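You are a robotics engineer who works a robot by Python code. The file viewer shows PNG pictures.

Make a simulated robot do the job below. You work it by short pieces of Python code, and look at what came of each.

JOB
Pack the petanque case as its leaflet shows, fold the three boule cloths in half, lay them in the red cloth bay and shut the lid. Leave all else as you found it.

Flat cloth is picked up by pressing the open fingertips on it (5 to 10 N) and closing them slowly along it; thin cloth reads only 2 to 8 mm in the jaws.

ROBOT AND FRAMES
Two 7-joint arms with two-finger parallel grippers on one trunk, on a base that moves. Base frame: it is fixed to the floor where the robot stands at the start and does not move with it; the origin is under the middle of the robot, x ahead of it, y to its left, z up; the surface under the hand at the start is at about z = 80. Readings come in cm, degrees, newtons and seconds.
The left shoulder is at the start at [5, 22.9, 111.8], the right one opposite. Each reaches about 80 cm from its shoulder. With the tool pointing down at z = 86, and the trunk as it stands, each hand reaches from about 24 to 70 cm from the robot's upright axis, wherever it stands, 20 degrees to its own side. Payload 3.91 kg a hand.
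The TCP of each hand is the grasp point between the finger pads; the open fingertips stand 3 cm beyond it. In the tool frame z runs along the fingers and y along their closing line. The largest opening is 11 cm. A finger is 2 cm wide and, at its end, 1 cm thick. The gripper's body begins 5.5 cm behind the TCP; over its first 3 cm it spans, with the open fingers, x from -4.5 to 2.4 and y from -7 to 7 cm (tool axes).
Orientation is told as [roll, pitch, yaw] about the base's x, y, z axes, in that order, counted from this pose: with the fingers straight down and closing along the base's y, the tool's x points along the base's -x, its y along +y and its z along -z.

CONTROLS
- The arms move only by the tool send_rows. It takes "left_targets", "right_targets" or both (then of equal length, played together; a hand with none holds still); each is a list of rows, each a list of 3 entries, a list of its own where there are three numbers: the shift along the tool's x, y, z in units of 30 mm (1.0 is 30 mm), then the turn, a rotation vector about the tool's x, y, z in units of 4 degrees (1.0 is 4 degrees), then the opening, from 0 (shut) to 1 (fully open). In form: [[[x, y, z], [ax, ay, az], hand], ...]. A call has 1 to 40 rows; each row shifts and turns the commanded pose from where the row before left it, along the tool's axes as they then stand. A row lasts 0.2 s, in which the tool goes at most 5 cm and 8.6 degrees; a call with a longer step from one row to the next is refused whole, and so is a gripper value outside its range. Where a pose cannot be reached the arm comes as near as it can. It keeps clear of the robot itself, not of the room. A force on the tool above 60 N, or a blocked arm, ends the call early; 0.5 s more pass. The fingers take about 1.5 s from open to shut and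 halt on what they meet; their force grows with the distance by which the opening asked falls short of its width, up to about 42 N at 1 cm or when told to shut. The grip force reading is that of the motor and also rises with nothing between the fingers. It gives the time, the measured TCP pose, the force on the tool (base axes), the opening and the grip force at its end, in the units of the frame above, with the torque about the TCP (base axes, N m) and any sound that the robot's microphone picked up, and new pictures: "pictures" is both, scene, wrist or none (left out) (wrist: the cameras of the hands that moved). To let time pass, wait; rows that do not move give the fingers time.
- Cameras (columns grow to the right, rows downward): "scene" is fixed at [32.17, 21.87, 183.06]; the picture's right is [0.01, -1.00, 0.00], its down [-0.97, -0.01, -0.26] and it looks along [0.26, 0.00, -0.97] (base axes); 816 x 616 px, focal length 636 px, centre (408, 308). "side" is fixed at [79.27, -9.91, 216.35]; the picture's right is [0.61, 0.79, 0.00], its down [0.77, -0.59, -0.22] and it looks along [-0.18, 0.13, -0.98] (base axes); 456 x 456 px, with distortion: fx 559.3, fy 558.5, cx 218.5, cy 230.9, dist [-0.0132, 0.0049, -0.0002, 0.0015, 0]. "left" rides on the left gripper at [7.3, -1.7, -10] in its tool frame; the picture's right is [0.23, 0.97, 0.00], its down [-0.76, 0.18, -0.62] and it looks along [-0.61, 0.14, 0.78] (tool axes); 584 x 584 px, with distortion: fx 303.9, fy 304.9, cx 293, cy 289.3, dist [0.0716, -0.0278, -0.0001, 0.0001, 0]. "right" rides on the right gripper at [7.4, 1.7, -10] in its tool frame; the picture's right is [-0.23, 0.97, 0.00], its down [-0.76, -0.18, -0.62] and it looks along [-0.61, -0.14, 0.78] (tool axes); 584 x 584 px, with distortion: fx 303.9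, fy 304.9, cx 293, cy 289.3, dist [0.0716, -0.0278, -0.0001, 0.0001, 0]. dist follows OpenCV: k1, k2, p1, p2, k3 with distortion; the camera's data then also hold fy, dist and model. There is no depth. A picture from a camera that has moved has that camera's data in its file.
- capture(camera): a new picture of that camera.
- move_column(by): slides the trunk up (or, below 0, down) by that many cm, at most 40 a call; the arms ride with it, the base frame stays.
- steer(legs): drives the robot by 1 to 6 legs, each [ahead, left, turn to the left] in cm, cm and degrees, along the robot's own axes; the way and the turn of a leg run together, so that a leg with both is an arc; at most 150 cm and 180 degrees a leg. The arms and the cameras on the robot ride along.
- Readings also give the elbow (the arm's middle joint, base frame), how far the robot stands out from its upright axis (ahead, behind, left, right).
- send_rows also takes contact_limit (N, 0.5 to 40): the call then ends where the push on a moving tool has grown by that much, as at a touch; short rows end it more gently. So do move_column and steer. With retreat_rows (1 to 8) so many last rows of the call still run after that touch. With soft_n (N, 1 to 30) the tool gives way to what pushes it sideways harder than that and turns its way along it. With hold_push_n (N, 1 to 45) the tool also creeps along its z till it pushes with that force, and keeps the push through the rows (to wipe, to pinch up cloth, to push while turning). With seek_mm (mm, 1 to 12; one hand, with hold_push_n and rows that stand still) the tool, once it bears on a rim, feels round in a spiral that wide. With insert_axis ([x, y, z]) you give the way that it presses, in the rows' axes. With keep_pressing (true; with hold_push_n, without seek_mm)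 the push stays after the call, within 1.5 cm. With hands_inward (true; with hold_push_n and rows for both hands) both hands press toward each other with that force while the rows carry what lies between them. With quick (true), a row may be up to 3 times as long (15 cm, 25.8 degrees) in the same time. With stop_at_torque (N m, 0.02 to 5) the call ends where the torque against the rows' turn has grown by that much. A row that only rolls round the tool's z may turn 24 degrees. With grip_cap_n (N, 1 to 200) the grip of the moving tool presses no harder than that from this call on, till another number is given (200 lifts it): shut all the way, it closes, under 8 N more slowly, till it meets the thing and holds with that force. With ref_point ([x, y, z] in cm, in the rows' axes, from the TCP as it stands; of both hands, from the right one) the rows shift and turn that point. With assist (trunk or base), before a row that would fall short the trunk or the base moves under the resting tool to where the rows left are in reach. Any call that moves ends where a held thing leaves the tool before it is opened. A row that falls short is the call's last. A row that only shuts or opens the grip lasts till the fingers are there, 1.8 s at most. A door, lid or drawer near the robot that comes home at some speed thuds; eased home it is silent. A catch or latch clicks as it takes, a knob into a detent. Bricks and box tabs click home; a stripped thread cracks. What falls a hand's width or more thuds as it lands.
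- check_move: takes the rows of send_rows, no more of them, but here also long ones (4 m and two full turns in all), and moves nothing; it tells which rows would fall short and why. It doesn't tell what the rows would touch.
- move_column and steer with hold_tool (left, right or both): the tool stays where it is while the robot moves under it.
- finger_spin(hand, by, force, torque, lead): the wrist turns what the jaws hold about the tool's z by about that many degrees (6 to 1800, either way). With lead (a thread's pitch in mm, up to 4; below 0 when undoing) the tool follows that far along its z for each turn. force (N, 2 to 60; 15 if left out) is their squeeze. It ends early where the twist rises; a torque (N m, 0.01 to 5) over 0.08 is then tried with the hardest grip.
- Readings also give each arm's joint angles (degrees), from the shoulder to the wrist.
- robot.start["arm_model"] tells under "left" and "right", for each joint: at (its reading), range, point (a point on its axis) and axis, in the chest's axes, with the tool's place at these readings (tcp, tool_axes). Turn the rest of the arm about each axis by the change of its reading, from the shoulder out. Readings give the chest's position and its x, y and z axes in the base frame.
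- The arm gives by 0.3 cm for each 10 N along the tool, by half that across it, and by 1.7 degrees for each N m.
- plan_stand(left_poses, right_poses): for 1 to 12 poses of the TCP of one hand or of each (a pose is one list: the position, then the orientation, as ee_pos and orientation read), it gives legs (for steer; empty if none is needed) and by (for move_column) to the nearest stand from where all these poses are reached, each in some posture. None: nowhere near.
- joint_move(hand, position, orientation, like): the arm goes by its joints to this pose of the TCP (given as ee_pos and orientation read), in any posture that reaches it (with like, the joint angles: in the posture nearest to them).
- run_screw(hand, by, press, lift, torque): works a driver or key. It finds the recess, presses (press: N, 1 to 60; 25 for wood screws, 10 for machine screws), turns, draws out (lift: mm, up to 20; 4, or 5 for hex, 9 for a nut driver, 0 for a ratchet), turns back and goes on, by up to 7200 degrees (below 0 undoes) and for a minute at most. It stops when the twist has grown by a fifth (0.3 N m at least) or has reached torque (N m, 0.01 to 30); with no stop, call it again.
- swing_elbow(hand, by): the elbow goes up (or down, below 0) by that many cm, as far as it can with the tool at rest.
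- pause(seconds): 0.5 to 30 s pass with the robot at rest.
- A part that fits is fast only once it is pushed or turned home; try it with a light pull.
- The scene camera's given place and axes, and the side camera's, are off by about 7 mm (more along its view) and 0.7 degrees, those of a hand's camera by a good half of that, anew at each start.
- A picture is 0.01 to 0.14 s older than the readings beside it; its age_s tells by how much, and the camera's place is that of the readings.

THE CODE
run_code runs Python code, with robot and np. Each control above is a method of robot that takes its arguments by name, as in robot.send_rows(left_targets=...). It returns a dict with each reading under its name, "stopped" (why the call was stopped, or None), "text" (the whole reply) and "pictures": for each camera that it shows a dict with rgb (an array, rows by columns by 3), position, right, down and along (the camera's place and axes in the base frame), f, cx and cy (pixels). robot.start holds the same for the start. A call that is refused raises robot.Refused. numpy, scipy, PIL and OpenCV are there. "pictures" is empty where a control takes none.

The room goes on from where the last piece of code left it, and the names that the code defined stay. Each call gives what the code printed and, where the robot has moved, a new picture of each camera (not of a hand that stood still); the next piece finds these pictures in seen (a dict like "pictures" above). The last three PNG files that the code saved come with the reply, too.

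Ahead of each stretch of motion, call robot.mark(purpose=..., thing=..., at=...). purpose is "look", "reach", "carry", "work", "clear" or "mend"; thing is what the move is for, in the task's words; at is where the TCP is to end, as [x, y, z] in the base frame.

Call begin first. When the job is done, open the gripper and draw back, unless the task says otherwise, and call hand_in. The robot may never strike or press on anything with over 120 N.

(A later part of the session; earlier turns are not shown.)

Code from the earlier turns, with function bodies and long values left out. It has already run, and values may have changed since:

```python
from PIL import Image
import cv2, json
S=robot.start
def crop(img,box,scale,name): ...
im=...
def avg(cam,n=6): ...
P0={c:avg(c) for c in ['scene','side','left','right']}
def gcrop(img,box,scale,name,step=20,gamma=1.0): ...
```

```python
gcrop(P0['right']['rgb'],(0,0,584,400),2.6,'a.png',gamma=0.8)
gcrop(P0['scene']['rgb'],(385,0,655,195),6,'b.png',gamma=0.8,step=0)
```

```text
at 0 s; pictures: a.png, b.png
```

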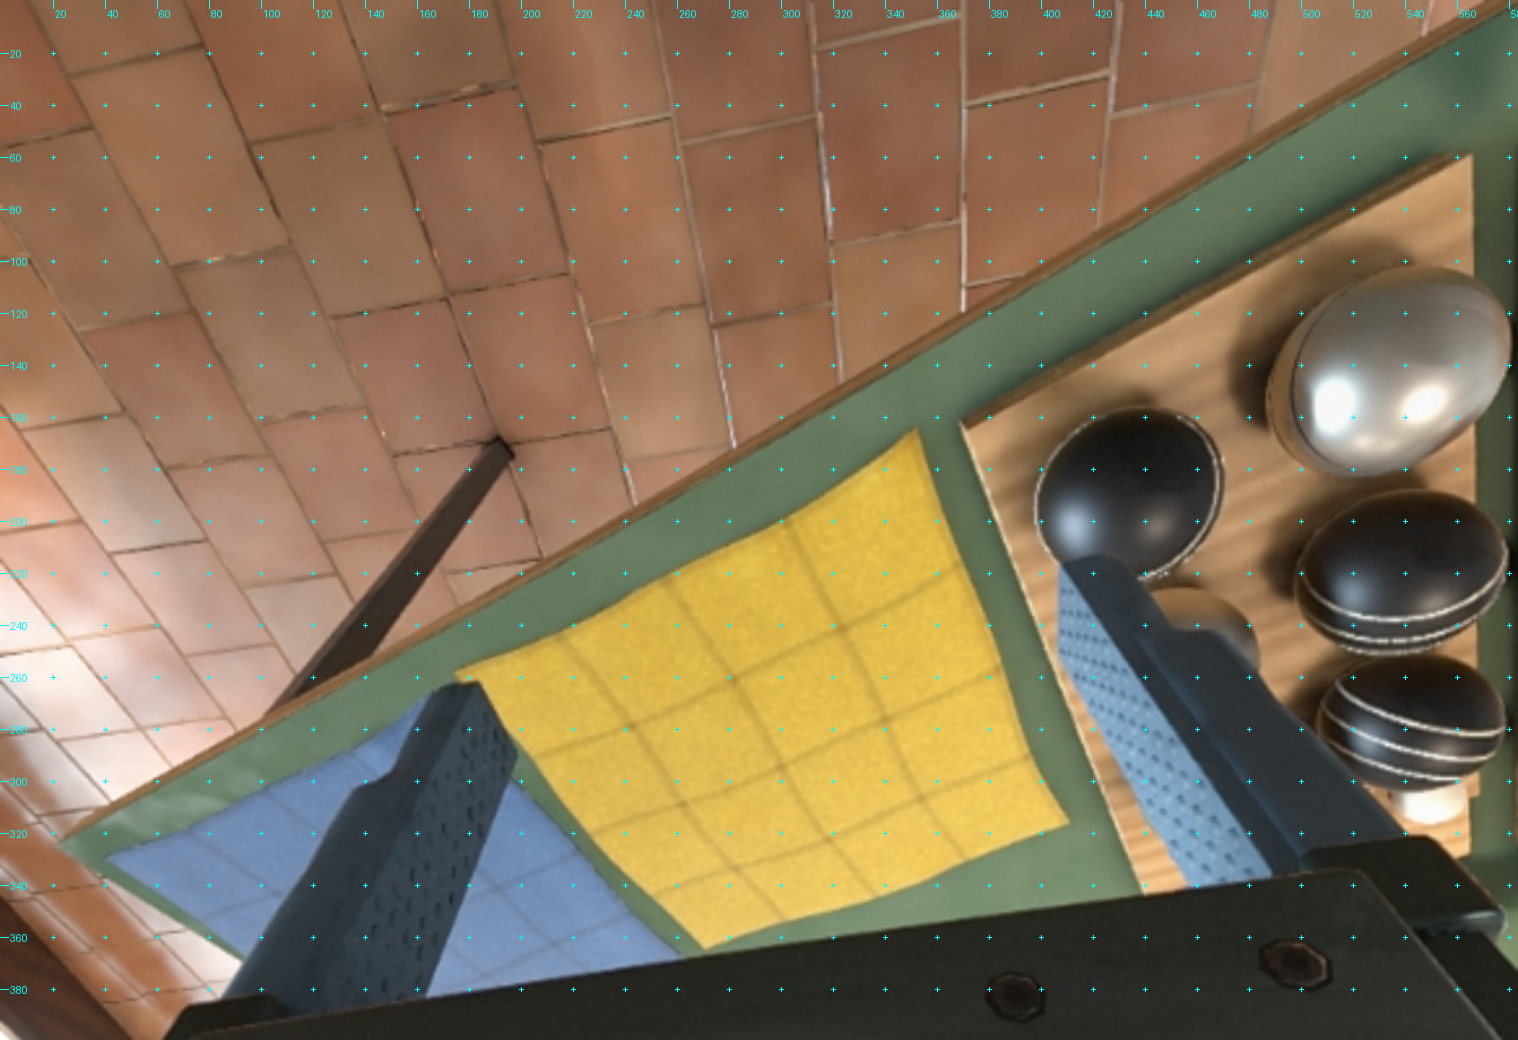

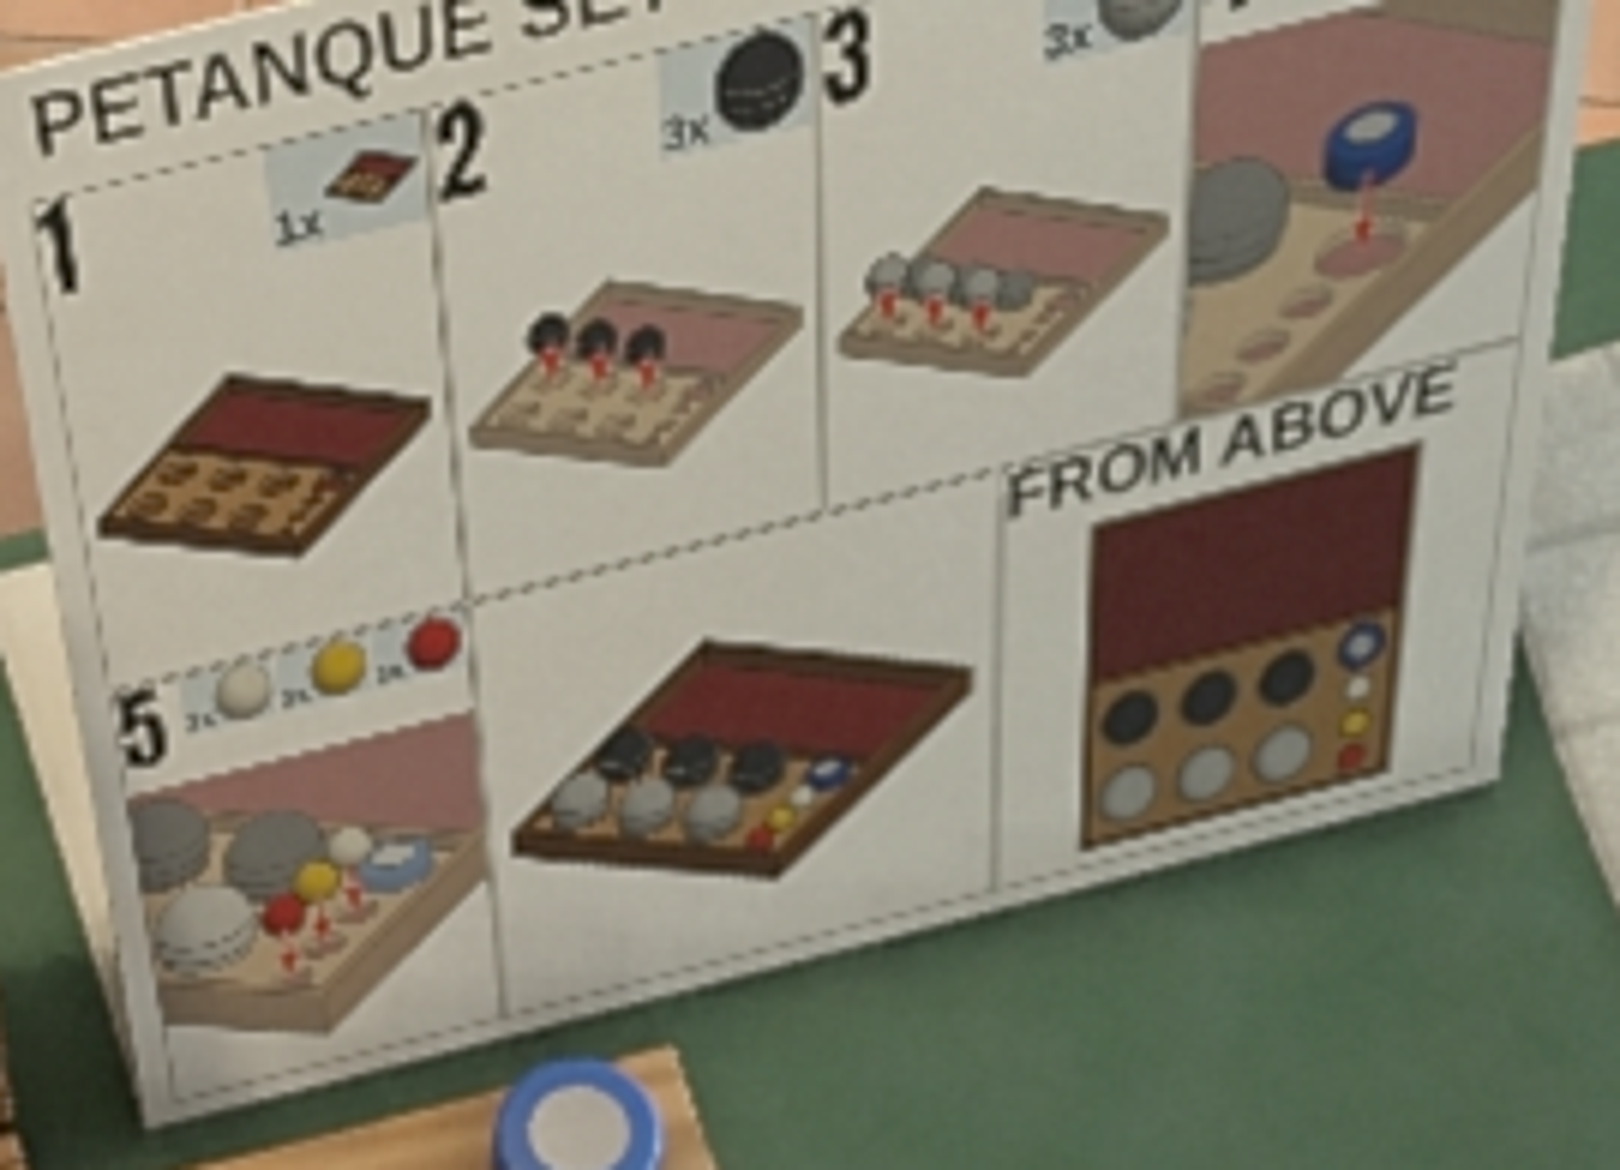

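```python
from scipy.spatial.transform import Rotation as Rot
from scipy.optimize import least_squares
def camR(c): return np.array([c['right'],c['down'],c['along']],float)
def proj(c,X):
    X=np.atleast_2d(np.array(X,float)); q=(X-c['position'])@camR(c).T
    x=q[:,0]/q[:,2]; y=q[:,1]/q[:,2]
    if 'dist' in c:
        k1,k2,p1,p2,k3=c['dist']; r2=x*x+y*y; f=1+k1*r2+k2*r2*r2+k3*r2**3
        x,y=x*f+2*p1*x*y+p2*(r2+2*x*x), y*f+p1*(r2+2*y*y)+2*p2*x*y
    return np.stack([c['f']*x+c['cx'],c.get('fy',c['f'])*y+c['cy']],1)
def ray(c,uv):
    uv=np.atleast_2d(np.array(uv,float))
    xd=(uv[:,0]-c['cx'])/c['f']; yd=(uv[:,1]-c['cy'])/c.get('fy',c['f']); x,y=xd.copy(),yd.copy()
    if 'dist' in c:
        k1,k2,p1,p2,k3=c['dist']
        for i in range(25):
            r2=x*x+y*y; f=1+k1*r2+k2*r2*r2+k3*r2**3
            x,y=(xd-2*p1*x*y-p2*(r2+2*x*x))/f,(yd-p1*(r2+2*y*y)-2*p2*x*y)/f
    d=np.stack([x,y,np.ones_like(x)],1)@camR(c); return d/np.linalg.norm(d,axis=1)[:,None]
def onz(c,uv,z):
    d=ray(c,uv); return c['position']+d*((z-c['position'][2])/d[:,2])[:,None]
def tri(lst):
    A=np.zeros((3,3));b=np.zeros(3)
    for c,uv in lst:
        d=ray(c,uv)[0]; M=np.eye(3)-np.outer(d,d); A+=M; b+=M@c['position']
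    return np.linalg.solve(A,b)
def adj(c,p):
    c=dict(c); R=camR(c); U,_,V=np.linalg.svd(R); R=U@V
    c['position']=np.array(c['position'])+p[:3]@R
    R2=Rot.from_rotvec(np.radians(p[3:6])).as_matrix()@R
    c['right'],c['down'],c['along']=R2; return c
def px(X,Y,box,s): return (X/s+box[0]-0.5,Y/s+box[1]-0.5)
obs={'scene':{},'side':{},'left':{},'right':{}}
def add(cam,box,s,d):
    for k,v in d.items(): obs[cam][k]=px(*v,box,s)
add('scene',(380,160),5,dict(tBL=(123,192),tBR=(587,72),tFL=(435,1227),tFR=(945,1080),jw=(262,368),jr=(384,337),jy=(506,303),tape=(507,143),K1=(376,546),K2=(451,787),K3=(789,972),S1=(624,483),S2=(705,722),S3=(531,1043),J1=(110,890),J2=(144,1009),J3=(178,1129),cFR=(342,1180),yBL=(763,391),yFL=(989,1093),lfBL=(147,139)))
add('scene',(50,0),3.2,dict(B3=(634,1155),F1=(1003,1229),F2=(836,1275),cBR=(1081,606),cBL=(445,767),lfTL=(1058,42),h1a=(1012,616),h1b=(917,640),h2a=(606,721),h2b=(509,745)))
add('scene',(520,0),4,dict(yBR=(596,817),bBL=(628,799),wFL=(591,746),lfBR=(459,519),y22=(427,1132),y11=(245,1035),y13=(521,968),y31=(327,1312),y33=(609,1240),b22=(1009,968),b11=(830,877),b31=(927,1143)))
add('side',(150,80),5,dict(tFL=(298,534),tFR=(96,802),tBL=(914,967),tBR=(719,1251),jw=(748,907),jr=(698,979),jy=(647,1050),tape=(723,1143),K1=(604,834),K2=(461,734),K3=(217,773),S1=(503,975),S2=(357,873),S3=(319,635),J3=(461,477),J2=(526,522),J1=(592,567),T=(670,621),B1=(731,480),B2=(824,352),B3=(915,227),F1=(590,386),cFR=(361,509),yFL=(68,826),yBL=(471,1133),cBR=(965,940),cBL=(1343,388),lfBL=(929,1013),lfTL=(1386,1151),h1a=(1024,873),h1b=(1080,791),h2a=(1264,524),h2b=(1316,445)))
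add('side',(0,130),3.5,dict(yFR=(351,683),yBR=(636,913),bFL=(338,711),bBL=(624,940),wFL=(666,957),bFR=(104,1012),lfBR=(825,1044),y22=(608,662),y31=(595,535),y11=(731,649),y33=(484,677),y13=(620,791),b22=(354,964),b11=(495,955),b31=(360,843)))
del obs['side']['y11'],obs['side']['y13'],obs['side']['b11'],obs['side']['b31'],obs['side']['b22']
add('left',(0,0),2.5,dict(tFL=(418,28),cFR=(493,101),J3=(636,197),J2=(649,317),J1=(660,418),T=(672,518),F1=(840,257),F2=(1059,237),F3=(1286,218),B1=(833,474),B2=(1017,461),B3=(1209,447),jw=(528,712),jr=(456,715),jy=(385,720),tBL=(602,794),K2=(395,437),S2=(196,447),S3=(310,193)))
add('right',(0,0),2.6,dict(tFL=(1472,154),tFR=(961,424),yFL=(917,429),yBL=(1069,823),yBR=(705,948),yFR=(455,670),bFR=(106,857),K3=(1129,494),y22=(782,771),y31=(846,629),y33=(632,697),y11=(920,799),y13=(745,870)))
del obs['right']['y11'],obs['right']['y13']
names=sorted({k for c in obs for k in obs[c] if sum(k in obs[d] for d in obs)>=2})
cams=['scene','side','left','right']
X0=np.array([tri([(P0[c],obs[c][k]) for c in cams if k in obs[c]]) for k in names])
def res(p):
    r=[]; X=p[24:].reshape(-1,3)
    for i,c in enumerate(cams):
        cc=adj(P0[c],p[6*i:6*i+6]); ks=[k for k in names if k in obs[c]]
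        e=proj(cc,X[[names.index(k) for k in ks]])-np.array([obs[c][k] for k in ks])
        r+=list((e/(0.4 if i<2 else 1.0)).ravel())
        s=np.array([.4,.4,.7,.4,.4,.4]) if i<2 else np.array([.3,.3,.3,.3,.3,.3])
        r+=list(p[6*i:6*i+6]/s)
    return np.array(r)
sol=least_squares(res,np.r_[np.zeros(24),X0.ravel()],loss='soft_l1')
print(sol.x[:24].reshape(4,6).round(2))
CC={c:adj(P0[c],sol.x[6*i:6*i+6]) for i,c in enumerate(cams)}
PT=dict(zip(names,sol.x[24:].reshape(-1,3)))
for k in names: print(k,PT[k].round(2),{c:(proj(CC[c],PT[k])[0]-obs[c][k]).round(1).tolist() for c in cams if k in obs[c]})
```

```text
[[-0.67 -0.03  0.89 -0.26  0.24 -0.03]
 [-0.37  0.07 -0.32  0.08 -0.17 -0.28]
 [-0.18  0.19  0.19 -0.2  -0.02  0.15]
 [ 0.   -0.18 -0.31 -0.11 -0.2   0.73]]
B1 [55.76 32.77 81.75] {'side': [-0.1, 0.1], 'left': [0.3, 0.2]}
B2 [53.36 40.94 81.7 ] {'side': [-0.0, 0.0], 'left': [0.1, 0.0]}
B3 [50.96 48.98 81.87] {'scene': [-0.1, -0.0], 'side': [-0.2, -0.0], 'left': [-0.3, 0.1]}
F1 [47.49 30.34 81.74] {'scene': [0.0, 0.1], 'side': [0.1, -0.0], 'left': [-0.1, 0.3]}
F2 [45.07 38.49 81.86] {'scene': [0.1, 0.2], 'left': [0.1, 0.6]}
J1 [55.06 24.34 81.83] {'scene': [0.1, 0.0], 'side': [0.0, -0.0], 'left': [0.2, 0.1]}
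J2 [51.19 23.2  81.81] {'scene': [-0.0, -0.1], 'side': [0.1, 0.0], 'left': [-0.2, -0.4]}
J3 [47.34 22.09 81.83] {'scene': [-0.2, -0.1], 'side': [0.1, 0.1], 'left': [-0.6, -0.6]}
K1 [66.25 15.83 83.77] {'scene': [-0.0, -0.0], 'side': [-0.1, 0.0]}
K2 [58.11 13.44 83.77] {'scene': [0.1, 0.2], 'side': [-0.1, -0.0], 'left': [0.5, 2.2]}
K3 [52.31  2.88 83.6 ] {'scene': [-0.1, -0.0], 'side': [-0.1, -0.2], 'right': [-0.5, 0.4]}
S1 [68.62  7.67 83.6 ] {'scene': [-0.1, -0.1], 'side': [-0.3, 0.0]}
S2 [60.42  5.23 83.71] {'scene': [0.2, 0.1], 'side': [-0.1, -0.1], 'left': [0.7, 0.6]}
S3 [49.87 11.03 83.8 ] {'scene': [0.2, 0.1], 'side': [-0.1, -0.2], 'left': [0.3, 1.0]}
T [59.61 25.67 81.72] {'side': [-0.1, 0.0], 'left': [0.2, 0.1]}
bBL [ 80.99 -23.42  79.66] {'scene': [0.2, 0.1], 'side': [0.4, 0.0]}
bFR [ 63.46 -53.69  80.25] {'side': [-0.1, -0.0], 'right': [0.2, 0.1]}
cBL [71.17 60.22 82.87] {'scene': [0.3, 0.1], 'side': [0.6, -0.2]}
cBR [81.21 27.19 81.99] {'scene': [0.3, 0.2], 'side': [2.0, -0.1]}
cFR [45.74 16.92 82.36] {'scene': [-0.1, -0.2], 'side': [0.1, 0.2], 'left': [-0.2, -1.0]}
h1a [80.15 30.89 82.96] {'scene': [-0.1, -0.1], 'side': [-0.2, 0.0]}
h1b [78.76 35.88 82.76] {'scene': [0.1, 0.1], 'side': [0.2, -0.1]}
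h2a [74.02 52.16 82.57] {'scene': [-0.1, -0.1], 'side': [-0.2, 0.1]}
h2b [72.54 57.09 82.66] {'scene': [0.1, 0.0], 'side': [0.1, -0.1]}
jr [74.45 15.36 81.77] {'scene': [0.1, -0.1], 'side': [0.1, -0.1], 'left': [0.2, -0.4]}
jw [73.2  19.5  81.91] {'scene': [0.1, -0.0], 'side': [0.0, -0.1], 'left': [0.4, -0.1]}
jy [75.67 11.23 81.89] {'scene': [-0.0, 0.0], 'side': [0.3, -0.0], 'left': [-0.9, -0.5]}
lfBL [82.62 23.57 79.89] {'scene': [-0.1, -0.1], 'side': [-0.2, 0.0]}
lfBR [ 94.39 -16.88  80.22] {'scene': [0.0, 0.0], 'side': [0.0, -0.0]}
lfTL [ 97.16  27.82 105.84] {'scene': [-0.2, -0.1], 'side': [-0.3, 0.1]}
tBL [80.41 24.38 80.28] {'scene': [-0.1, -0.1], 'side': [-0.1, -0.0], 'left': [-0.3, -0.5]}
tBR [85.23  8.05 80.23] {'scene': [-0.0, -0.0], 'side': [-0.0, 0.0]}
tFL [44.51 13.9  80.75] {'scene': [-0.3, -0.2], 'side': [0.3, 0.4], 'left': [-0.9, -0.6], 'right': [-0.1, -0.6]}
tFR [49.34 -2.57 80.72] {'scene': [-0.0, 0.5], 'side': [-0.1, 0.4], 'right': [0.9, 1.3]}
tape [81.33 11.16 82.49] {'scene': [0.1, 0.0], 'side': [0.1, -0.0]}
wFL [ 83.51 -21.95  79.75] {'scene': [-0.1, -0.1], 'side': [-0.2, 0.0]}
y22 [ 65.43 -13.24  80.22] {'scene': [0.1, -0.2], 'side': [-0.1, -0.0], 'right': [0.7, -1.1]}
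y31 [57.71 -8.64 79.8 ] {'scene': [-0.1, -0.3], 'side': [-0.1, -0.2], 'right': [-0.8, -0.6]}
y33 [ 60.97 -20.7   79.45] {'scene': [-0.2, 0.2], 'side': [-0.1, 0.1], 'right': [-0.2, 8.5]}
yBL [73.48  2.17 79.66] {'scene': [-0.0, -0.0], 'side': [-0.0, 0.0], 'right': [0.1, -0.0]}
yBR [ 80.02 -21.79  79.89] {'scene': [-0.1, 0.0], 'side': [-0.0, 0.0], 'right': [-0.2, 0.3]}
yFL [49.2  -4.25 79.73] {'scene': [0.1, -0.1], 'side': [0.1, -0.0], 'right': [0.1, -0.9]}
yFR [ 55.77 -28.12  80.11] {'side': [0.0, -0.0], 'right': [-0.1, -0.0]}
at 0 s; pictures: none, as the robot has not moved
```

```python
CADJ={c:sol.x[6*i:6*i+6].copy() for i,c in enumerate(cams)}
d=PT['B3']-PT['B1']; print(np.degrees(np.arctan2(-d[0],d[1])))
d=PT['T']-PT['J3']; print(np.degrees(np.arctan2(d[1],d[0])))
d=PT['h2b']-PT['h1a']; print(np.degrees(np.arctan2(-d[0],d[1])))
TH=16.4
Rt=Rot.from_euler('z',TH,degrees=True).as_matrix()
def toT(p): return np.array(p,float)@Rt
def toB(p): return np.array(p,float)@Rt.T
PT['F3']=onz(CC['left'],obs['left']['F3'],81.8)[0]
for k in PT: print(k,toT(PT[k]).round(2))
def rect(c,z,ur,vr,s,name=None,grid=5,gamma=0.8):
    from PIL import ImageDraw
    us=np.arange(ur[1],ur[0],-1/s); vs=np.arange(vr[1],vr[0],-1/s)
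    V,U=np.meshgrid(vs,us); X=toB(np.stack([U.ravel(),V.ravel(),np.full(U.size,z)],1))
    q=proj(c,X).astype(np.float32); dep=(X-c['position'])@c['along']
    rr=np.linalg.norm(X-c['position'],axis=1); q[dep<0.5*rr]=-10
    a=cv2.remap(c['rgb'],q[:,0].reshape(U.shape),q[:,1].reshape(U.shape),cv2.INTER_CUBIC)
    im=Image.fromarray((255*(a/255.)**gamma).astype(np.uint8)); d=ImageDraw.Draw(im)
    if grid:
        for u in np.arange(np.ceil(ur[0]/grid)*grid,ur[1],grid):
            Y=(ur[1]-u)*s; d.text((2,Y-5),'%g'%u,fill=(0,255,255))
            for v in np.arange(np.ceil(vr[0]/grid)*grid,vr[1],grid):
                Xp=(vr[1]-v)*s; d.line([(Xp-3,Y),(Xp+3,Y)],fill=(0,255,255)); d.line([(Xp,Y-3),(Xp,Y+3)],fill=(0,255,255))
        for v in np.arange(np.ceil(vr[0]/grid)*grid,vr[1],grid): d.text(((vr[1]-v)*s-6,2),'%g'%v,fill=(0,255,255))
    if name: im.save(name)
    return im
rect(CC['scene'],80,(40,115),(-78,45),13,'a.png')
rect(CC['side'],82.5,(42,92),(-20,42),22,'b.png')
rect(CC['left'],81.8,(42,92),(-20,42),22,'c.png')
for k,r in [('K1',19.6),('S3',20.6),('jw',9.1),('tape',14.1)]:
    print(k,2*r/635.5*((PT[k]-CC['scene']['position'])@CC['scene']['along']))
```

```text
16.515925244889743
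16.267468879305945
16.18666866693408
B1 [62.74 15.69 81.75]
B2 [62.74 24.21 81.7 ]
B3 [62.71 32.6  81.87]
F1 [54.12 15.7  81.74]
F2 [54.11 24.2  81.86]
J1 [59.69  7.81 81.83]
J2 [55.66  7.81 81.81]
J3 [51.65  7.82 81.83]
K1 [68.03 -3.52 83.77]
K2 [59.54 -3.51 83.77]
K3 [ 50.99 -12.    83.6 ]
S1 [ 67.99 -12.02  83.6 ]
S2 [ 59.44 -12.05  83.71]
S3 [50.95 -3.5  83.8 ]
T [64.43  7.79 81.72]
bBL [ 71.09 -45.33  79.66]
bFR [ 45.72 -69.42  80.25]
cBL [85.28 37.67 82.87]
cBR [85.58  3.16 81.99]
cFR [48.66  3.32 82.36]
h1a [85.61  7.   82.96]
h1b [85.69 12.18 82.76]
h2a [85.73 29.14 82.57]
h2b [85.71 34.28 82.66]
jr [75.75 -6.28 81.77]
jw [75.73 -1.96 81.91]
jy [ 75.76 -10.59  81.89]
lfBL [85.91 -0.72 79.89]
lfBR [ 85.78 -42.84  80.22]
lfTL [101.07  -0.74 105.84]
tBL [84.02  0.68 80.28]
tBR [ 84.04 -16.34  80.23]
tFL [46.62  0.77 80.75]
tFR [ 46.6  -16.4   80.72]
tape [ 81.17 -12.26  82.49]
wFL [ 73.92 -44.63  79.75]
y22 [ 59.03 -31.17  80.22]
y31 [ 52.93 -24.58  79.8 ]
y33 [ 52.64 -37.07  79.45]
yBL [ 71.1  -18.66  79.66]
yBR [ 70.62 -43.5   79.89]
yFL [ 46.   -17.97  79.73]
yFR [ 45.56 -42.72  80.11]
F3 [54.13 32.66 81.8 ]
K1 6.404677350328049
S3 6.445943059637171
jw 3.078668308353028
tape 4.837846569794064
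at 0 s; pictures: a.png, b.png, c.png
```

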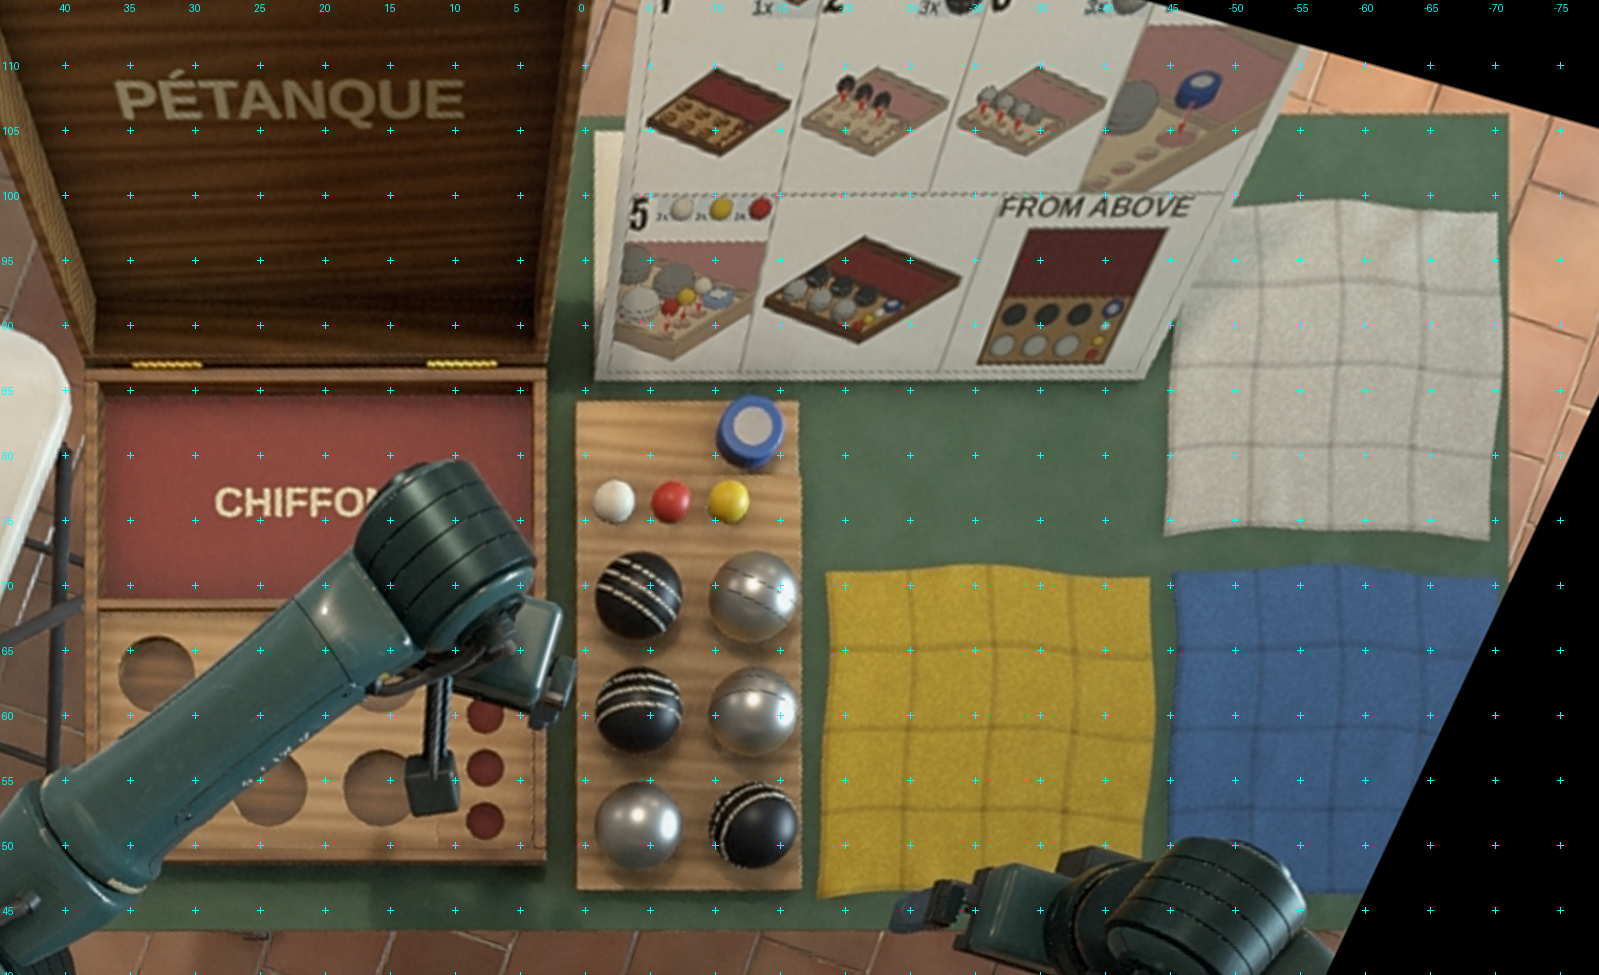

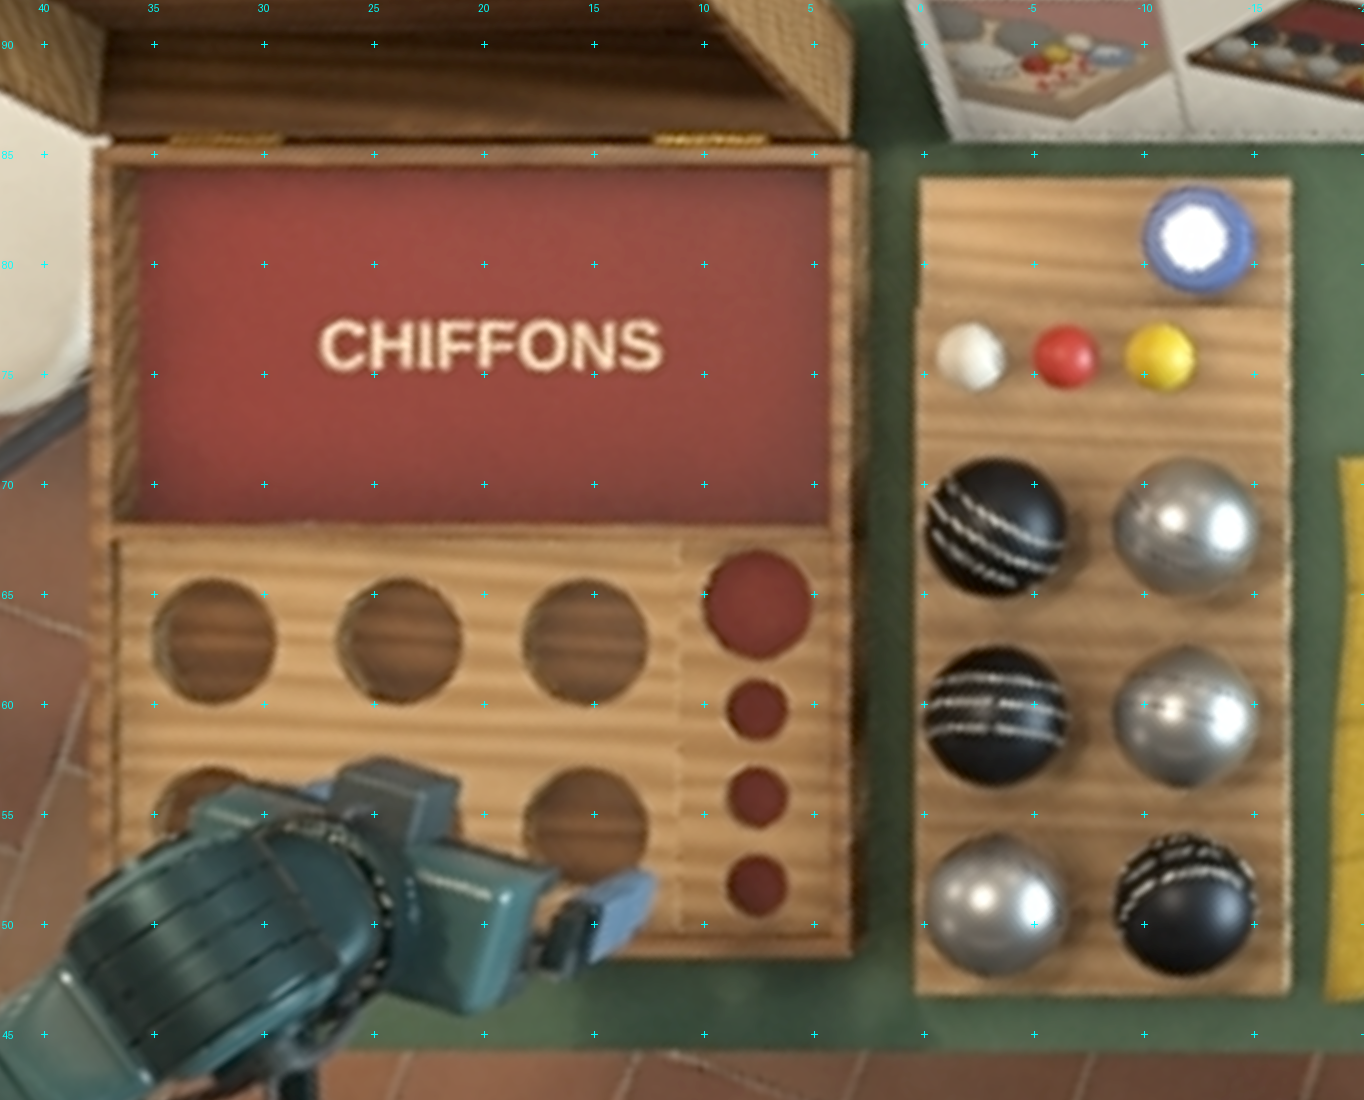

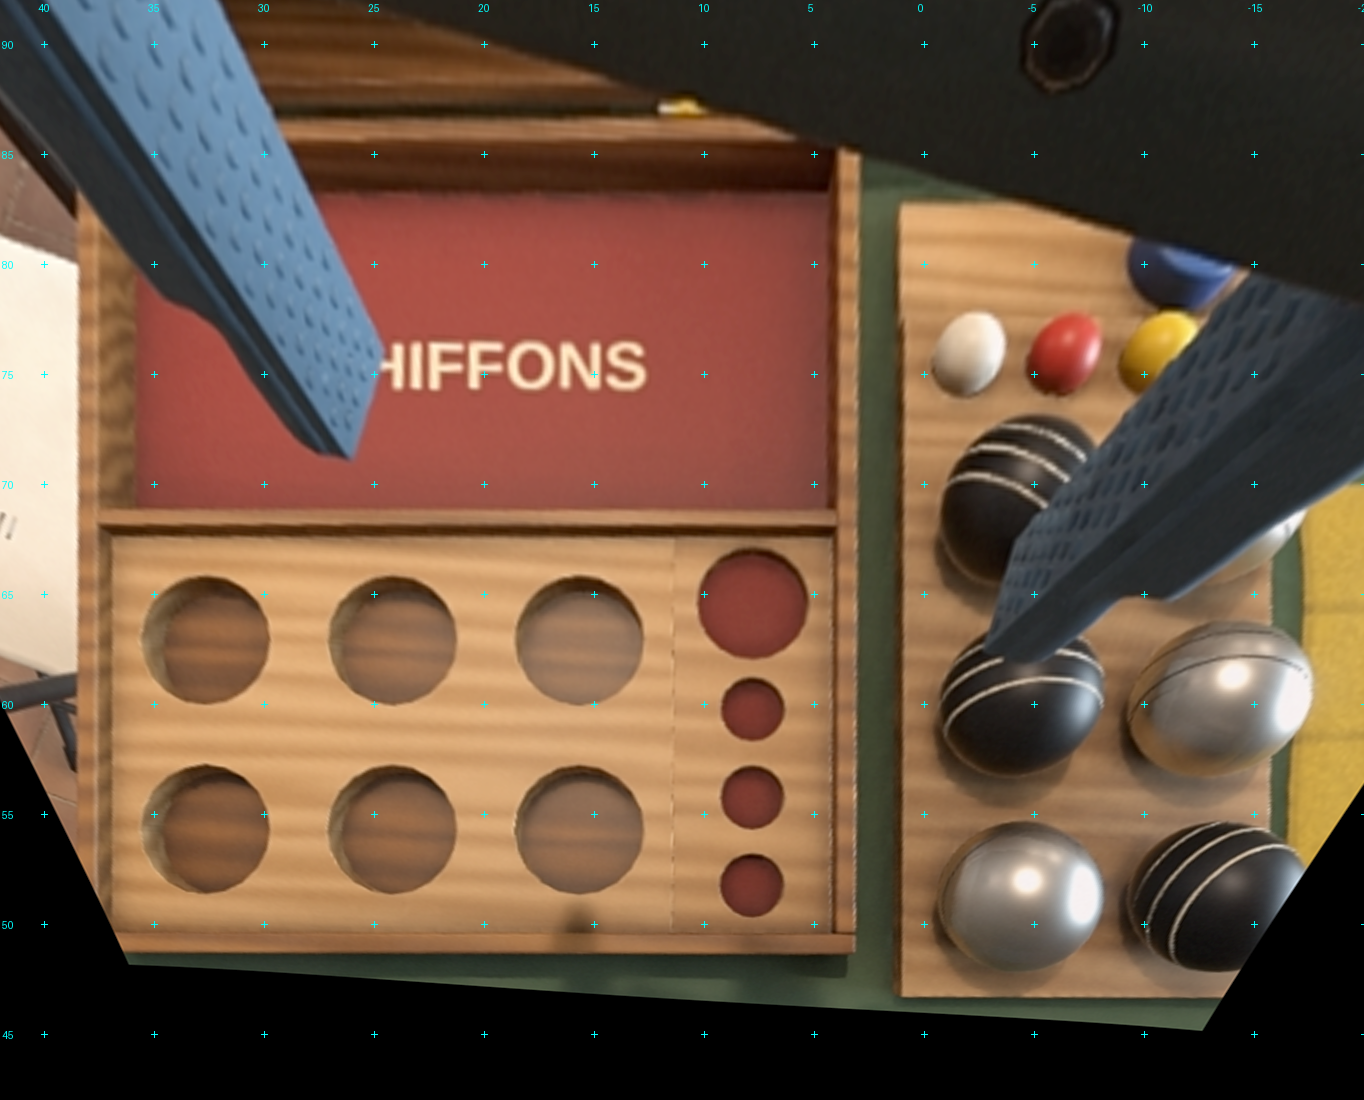

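```python
gcrop(P0['side']['rgb'],(0,0,240,240),5,'a.png',gamma=0.7)
gcrop(P0['left']['rgb'],(225,130,325,250),10,'b.png',gamma=0.6,step=10)
gcrop(P0['scene']['rgb'],(380,480,680,616),4,'c.png',gamma=0.6)
print('wheel',onz(CC['side'],(140,165),8),onz(CC['scene'],(545,600),8))
print('table leg foot',toT(onz(CC['right'],(192,171),0)))
for nm,uv in dict(lidTL=px(66,229,(50,0),3.2),lidTR=px(990,5,(50,0),3.2),lidTLback=px(60,127,(50,0),3.2)).items():
    c=CC['scene']; d=toT(ray(c,uv)[0]); o=toT(c['position']); v=37.8 if 'TL' in nm else 3.3
    print(nm,o+d*(v-o[1])/d[1])
```

```text
wheel [[ 2.1948503  10.69318118  8.        ]] [[  4.4104221  -11.67916642   8.        ]]
table leg foot [[ 47.34703269 -68.57775678   0.        ]]
lidTL [ 91.70838941  37.8        119.41417707]
lidTR [ 93.77328053   3.3        117.37398667]
lidTLback [ 96.89476398  37.8        118.51772255]
at 0 s; pictures: a.png, b.png, c.png
```

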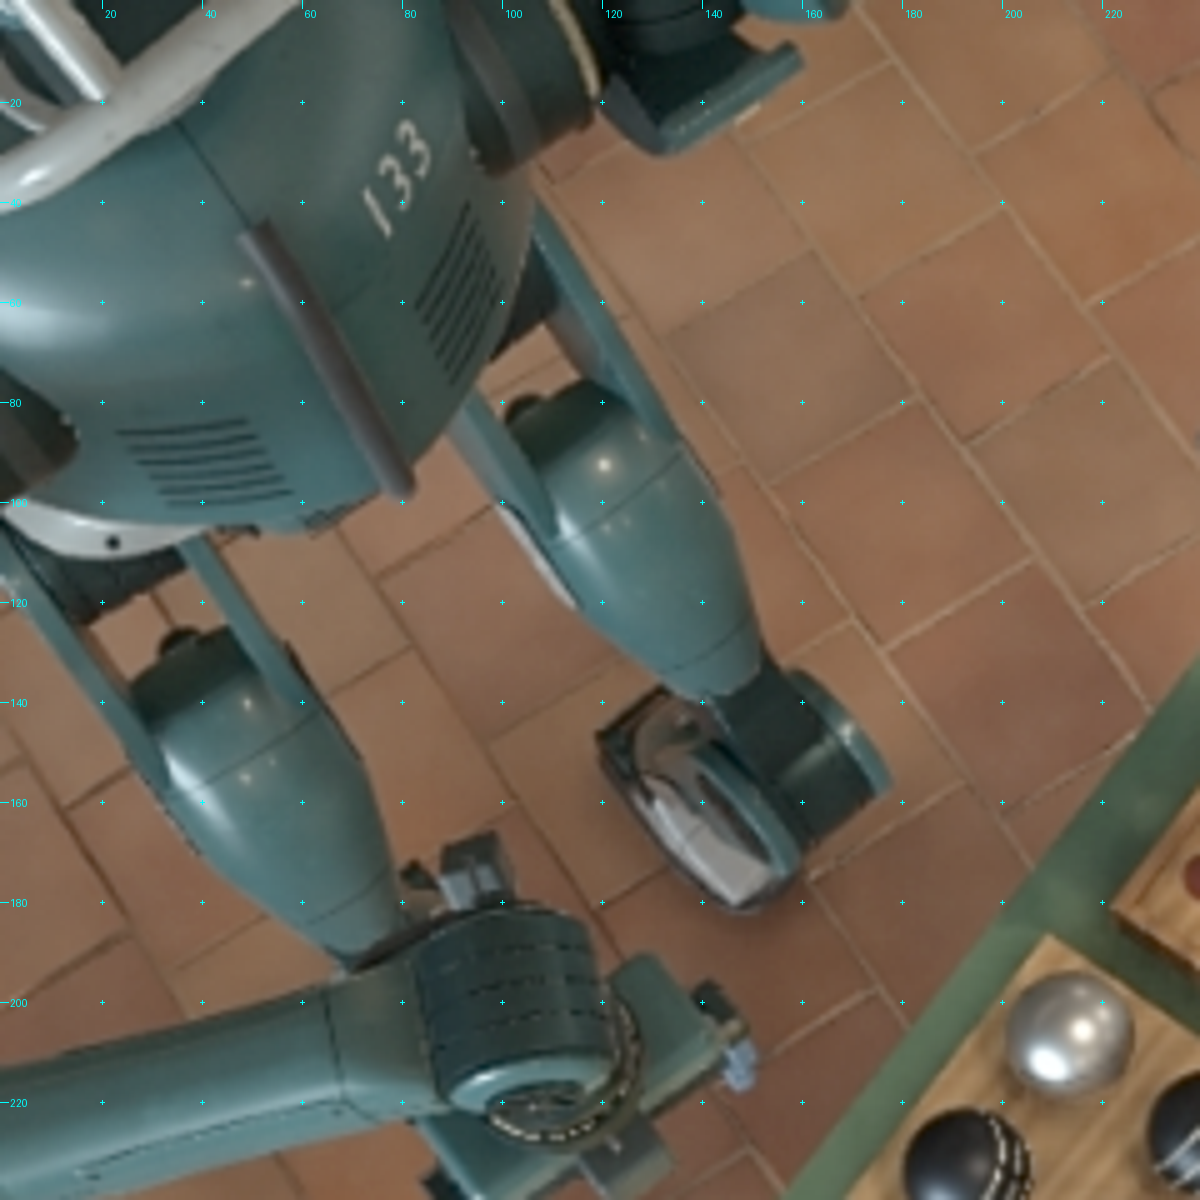

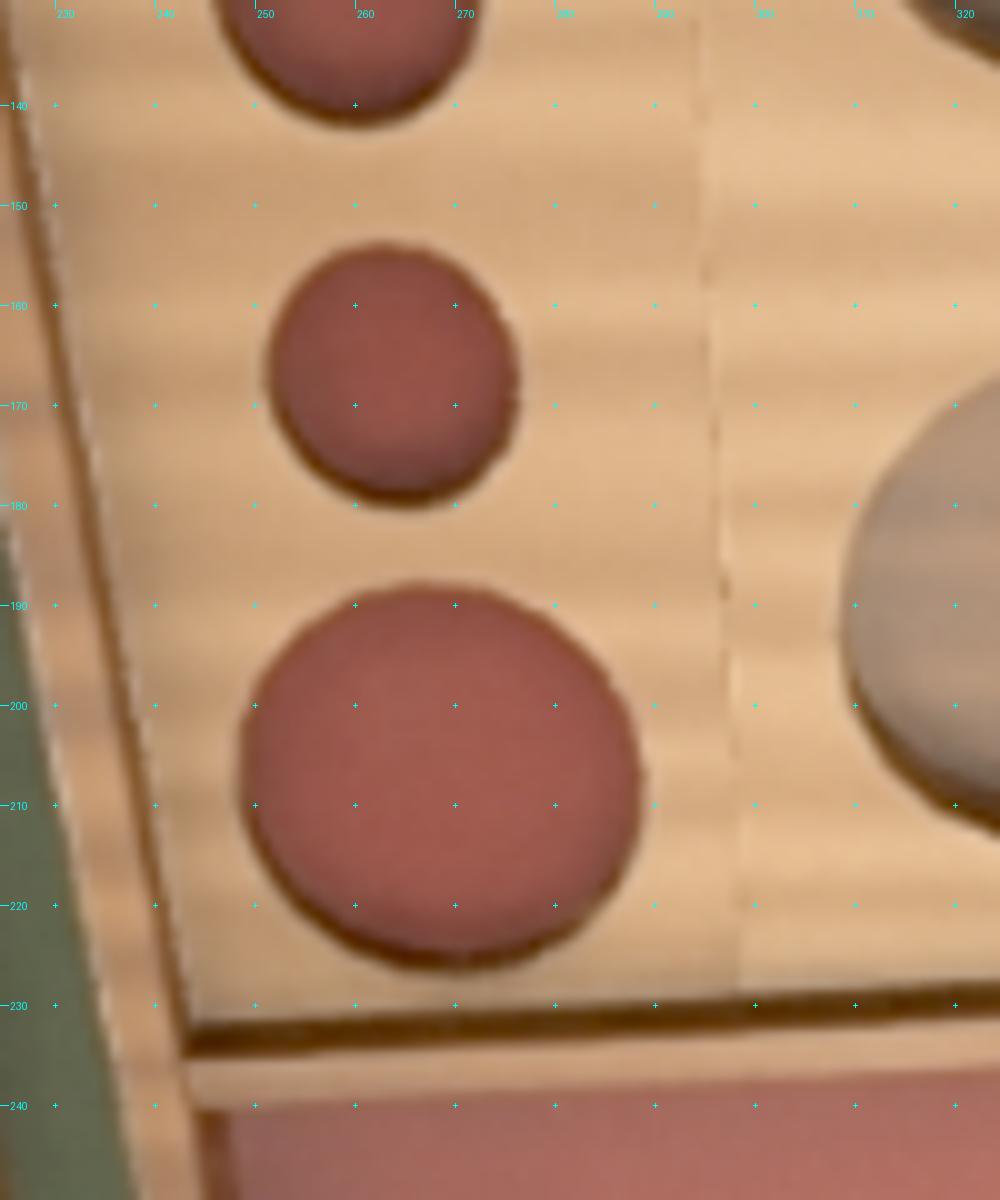

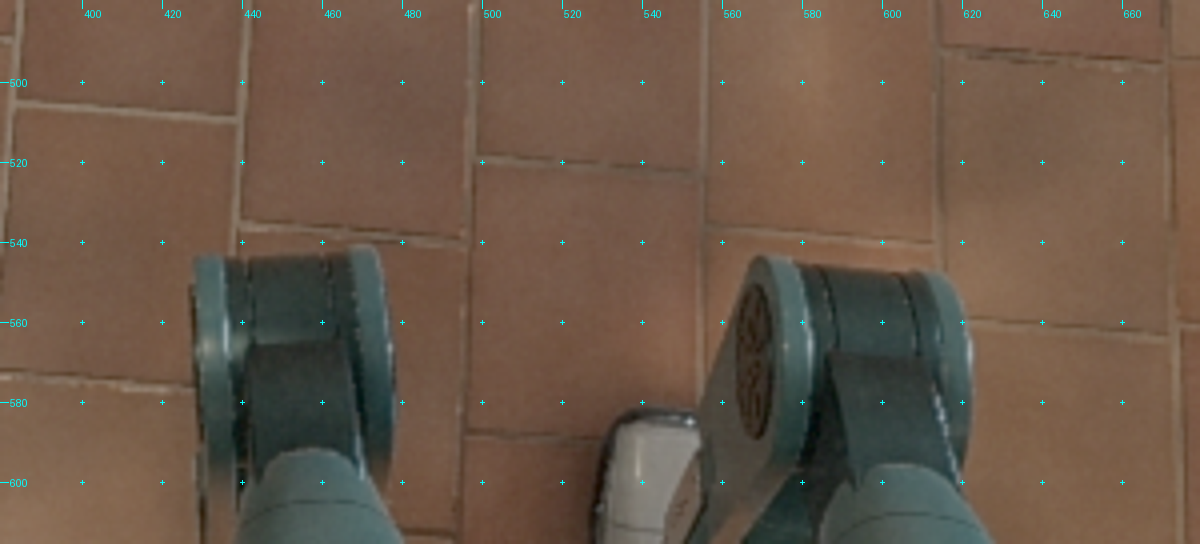

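```python
from scipy.spatial.transform import Slerp
R0=np.diag([-1.,1,-1])
def ori2R(o): return Rot.from_euler('xyz',o,degrees=True).as_matrix()@R0
def R2ori(R): return Rot.from_matrix(R@R0.T).as_euler('xyz',degrees=True)
def RT(yaw=0,pitch=0,roll=0):
    "tool turned by yaw in the table frame, then leaned by pitch about v and roll about u"
    return Rt@Rot.from_euler('x',roll,degrees=True).as_matrix()@Rot.from_euler('y',pitch,degrees=True).as_matrix()@Rot.from_euler('z',yaw,degrees=True).as_matrix()@R0
AM=S['arm_model']
def fk(h,q):
    m=AM[h]; R=np.eye(3); t=np.zeros(3); pts=[]
    for i in range(7):
        a=np.array(m['axis'][i]); a=a/np.linalg.norm(a); p=np.array(m['point'][i]); pts.append(R@p+t)
        Ri=Rot.from_rotvec(a*np.radians(q[i]-m['at'][i])).as_matrix()
        t=R@(p-Ri@p)+t; R=R@Ri
    return R@np.array(m['tcp'])+t, R@np.array(m['tool_axes']).T, np.array(pts)
def ik(h,p,R,q0,stand,chest=111.85,w=0.01):
    "p in table frame; stand=(u,v,heading rel. table)"
    Rs=Rot.from_euler('z',stand[2],degrees=True).as_matrix()
    pc=(np.array(p,float)-[stand[0],stand[1],chest])@Rs; Rc=Rs.T@Rt.T@R
    rg=np.array(AM[h]['range']); q0=np.clip(q0,rg[:,0]+1,rg[:,1]-1)
    def f(q):
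        a,b,_=fk(h,q); return np.r_[a-pc,np.degrees(Rot.from_matrix(b@Rc.T).as_rotvec())*0.5,(q-q0)*w*0.2, w*np.maximum(0,15-np.minimum(q-rg[:,0],rg[:,1]-q))]
    s=least_squares(f,q0,bounds=(rg[:,0],rg[:,1]))
    pts=fk(h,s.x)[2]@Rs.T+[stand[0],stand[1],chest]
    return s.x,np.linalg.norm(s.fun[:6]),pts
ST={'last':S}
CMD={h:(np.array(S[h+'_ee_pos'],float),ori2R(S[h+'_orientation'])) for h in ['left','right']}
GR={'left':1.0,'right':1.0}
def meas(h,r=None):
    r=r or ST['last']; return np.array(r[h+'_ee_pos'],float),ori2R(r[h+'_orientation'])
def sync(hs=('left','right')):
    for h in hs: CMD[h]=meas(h)
def show(r,hs=('left','right')):
    print('t',r['time_s'],'stopped',r['stopped'],'base',r.get('robot x, y, heading'),'chest',r['chest position'][2])
    for h in hs:
        p,R=meas(h,r)
        print(' ',h,'T',toT(p).round(2),'ori',R2ori(Rt.T@R).round(1),'dcmd',toT(p-CMD[h][0]).round(2),'F',toT(r[h+'_ft_force']).round(1),'w',r[h+'_gripper_width'],'g',r[h+'_grasp_force'],'q',r[h+'_joint angles'])
    for l in r['text'].split('\n'):
        if not any(l.startswith(k) for k in ['time_s','left_','right_','trunk travel','robot x','stands out','chest ']): print('  |',l)
def dense(h,wps,blend):
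    "wps: (pos table frame, R, opening cm); corners rounded"
    P=[CMD[h][0]]+[toB(w[0]) for w in wps]; Rs=[CMD[h][1]]; G=[GR[h]]
    for w in wps:
        Rs.append(w[1] if len(w)>1 and w[1] is not None else Rs[-1]); G.append(w[2]/11 if len(w)>2 and w[2] is not None else G[-1])
    n=len(P)-1; t=np.linspace(0,n,n*100+1); P=np.array(P)
    X=np.stack([np.interp(t,np.arange(n+1),P[:,k]) for k in range(3)],1)
    L=np.linalg.norm(np.diff(P,axis=0),axis=1)
    for i in range(1,n):
        b=blend[i-1] if hasattr(blend,'__len__') else blend
        if b<=0 or min(L[i-1],L[i])<1e-6: continue
        fa=min(b/L[i-1],0.5); fb=min(b/L[i],0.5)
        A=P[i]+(P[i-1]-P[i])*fa; B=P[i]+(P[i+1]-P[i])*fb
        m=(t>=i-fa)&(t<=i+fb); s=np.where(t[m]<i,0.5*(t[m]-i+fa)/fa,0.5+0.5*(t[m]-i)/fb)[:,None]
        X[m]=(1-s)**2*A+2*s*(1-s)*P[i]+s*s*B
    return t,X,Slerp(np.arange(n+1),Rot.from_matrix(np.array(Rs))),np.interp(t,np.arange(n+1),G)
def plan(paths,v=20.,acc=45.,w=36.,blend=4.,vend=0.):
    D={h:dense(h,p,blend) for h,p in paths.items()}
    t=list(D.values())[0][0]; ds=np.zeros(len(t)-1)
    for h,(tt,X,sl,G) in D.items():
        assert len(tt)==len(t)
        Rr=sl(t); da=np.degrees((Rr[1:]*Rr[:-1].inv()).magnitude())
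        ds=np.maximum.reduce([ds,np.linalg.norm(np.diff(X,axis=0),axis=1),da*v/w])
    ds=np.maximum(ds,1e-6); s=np.r_[0,np.cumsum(ds)]; sm=(s[1:]+s[:-1])/2
    vel=np.minimum(v,np.minimum(np.sqrt(2*acc*sm),np.sqrt(vend**2+2*acc*(s[-1]-sm))))
    T=np.r_[0,np.cumsum(ds/vel)]; N=max(1,int(np.ceil(T[-1]/0.2)))
    tk=np.interp(np.linspace(0,T[-1],N+1)[1:],T,t); tk[-1]=t[-1]
    out={}
    for h,(tt,X,sl,G) in D.items():
        out[h]=[(np.array([np.interp(k,t,X[:,j]) for j in range(3)]),sl(k).as_matrix(),float(np.interp(k,t,G))) for k in tk]
    return out
def torows(h,poses):
    p,R=CMD[h]; rows=[]
    for q,Q,g in poses:
        rows.append([list(map(float,R.T@(q-p)/3)),list(map(float,np.degrees(Rot.from_matrix(R.T@Q).as_rotvec())/4)),float(np.clip(g,0,1))]); p,R=q,Q
    return rows
def play(pl,quiet=False,**kw):
    n=len(list(pl.values())[0])
    for i in range(0,n,40):
        r=robot.send_rows(**{h+'_targets':torows(h,p[i:i+40]) for h,p in pl.items()},**kw); ST['last']=r
        for h,p in pl.items():
            e=p[i:i+40][-1]; CMD[h]=(e[0],e[1]); GR[h]=e[2]
        if r['stopped']: sync(pl.keys()); break
    if not quiet: show(r,pl.keys())
    return r
def go(left=None,right=None,v=20.,acc=45.,w=36.,blend=4.,check=False,**kw):
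    pl=plan({h:p for h,p in (('left',left),('right',right)) if p is not None},v,acc,w,blend)
    if check:
        r=robot.check_move(**{h+'_targets':torows(h,p[:40]) for h,p in pl.items()}); print(len(list(pl.values())[0]),'rows:',r['text']); return r
    return play(pl,**kw)
def grip(left=None,right=None,n=1,**kw):
    return play({h:[(CMD[h][0],CMD[h][1],g/11)]*n for h,g in (('left',left),('right',right)) if g is not None},**kw)
def mark(purpose,thing,at): robot.mark(purpose=purpose,thing=thing,at=[round(float(x),1) for x in toB(at)])
TT={k:toT(v) for k,v in PT.items()}
stand=(22,-4,0)
for k,yaw in [('K1',45),('K2',45),('K3',45),('S1',45),('S2',45),('S3',45),('B3',45),('F3',45),('F1',45),('T',45),('tape',45),('jw',75),('jy',75),('J3',10)]:
    q,e,pts=ik('left',[TT[k][0],TT[k][1],85.5],RT(yaw),np.array(AM['left']['at']),stand)
    print(k,round(e,2),q.round(0),pts[3].round(0))
```

```text
K1 0.0 [ 85.  14. -97.  86. -94.  82. -62.] [ 57.  24. 109.]
K2 0.0 [ 82.  17. -96. 105. -99.  84. -46.] [ 57.  26. 108.]
K3 0.0 [  79.    1.  -95.  106. -102.   88.  -29.] [ 57.  17. 106.]
S1 0.0 [ 85.  -2. -98.  71. -92.  81. -61.] [ 58.  16. 109.]
S2 0.0 [ 83.   2. -96.  92. -97.  84. -44.] [ 58.  18. 108.]
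S3 0.0 [  78.   17.  -94.  121. -104.   90.  -31.] [ 56.  26. 105.]
B3 0.0 [  90.   73. -104.  108.  -94.   77.  -99.] [ 38.  48. 111.]
F3 0.0 [  92.   87. -107.  126.  -99.   77.  -95.] [ 30.  50. 111.]
F1 0.0 [  83.   57.  -99.  132. -103.   82.  -59.] [ 45.  44. 109.]
T 0.0 [ 85.  36. -97. 106. -97.  82. -63.] [ 53.  35. 109.]
tape 1.57 [ 82. -23. -90.  13. -94.  82. -98.] [ 55.   5. 108.]
jw 0.0 [ 86.   9. -98.  65. -90.  81. -48.] [ 58.  22. 109.]
jy 0.0 [ 85.  -8. -99.  47. -88.  81. -50.] [ 57.  13. 109.]
J3 0.0 [  81.   41.  -98.  133. -104.   84.  -77.] [ 51.  38. 108.]
at 0 s; pictures: none, as the robot has not moved
```

```python
def base():
    x,y,a=ST['last']['robot x, y, heading']; p=toT([x,y,0]); return np.array([p[0],p[1],a-TH])
def drive(u,v,a=0,**kw):
    b=base(); da=a-b[2]; d=Rot.from_euler('z',-(b[2]+da/2),degrees=True).apply([u-b[0],v-b[1],0])
    if abs(da)>0.5: d=d*np.radians(da/2)/np.sin(np.radians(da/2))
    r=robot.steer(legs=[[float(d[0]),float(d[1]),float(da)]],**kw); ST['last']=r; sync(); show(r); print('stand',base().round(2)); return r
mark('reach','first dark boule',[73.6,14,107.6])
r=drive(23,-13,0)
```

```text
t 2.1 stopped None base [25.66, -6.15, 16.4] chest 111.82
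  left T [ 73.54  14.13 107.57] ori [ 0.1 -0.1 -0.3] dcmd [0. 0. 0.] F [-0.  -0.1 -0.2] w 11.0 g 0.1 q [108.6, 45.6, -91.1, 83.3, -78.5, 103.5, -141.4]
  right T [ 68.64 -22.75 103.91] ori [-0.   0.3 -0.1] dcmd [0. 0. 0.] F [ 0.1  0.1 -0.1] w 11.0 g 0.1 q [104.9, 29.2, -89.6, 94.4, -76.2, 96.7, -113.8]
stand [ 22.88 -13.14   0.  ]
at 2 s; pictures: scene, right, left, side
```

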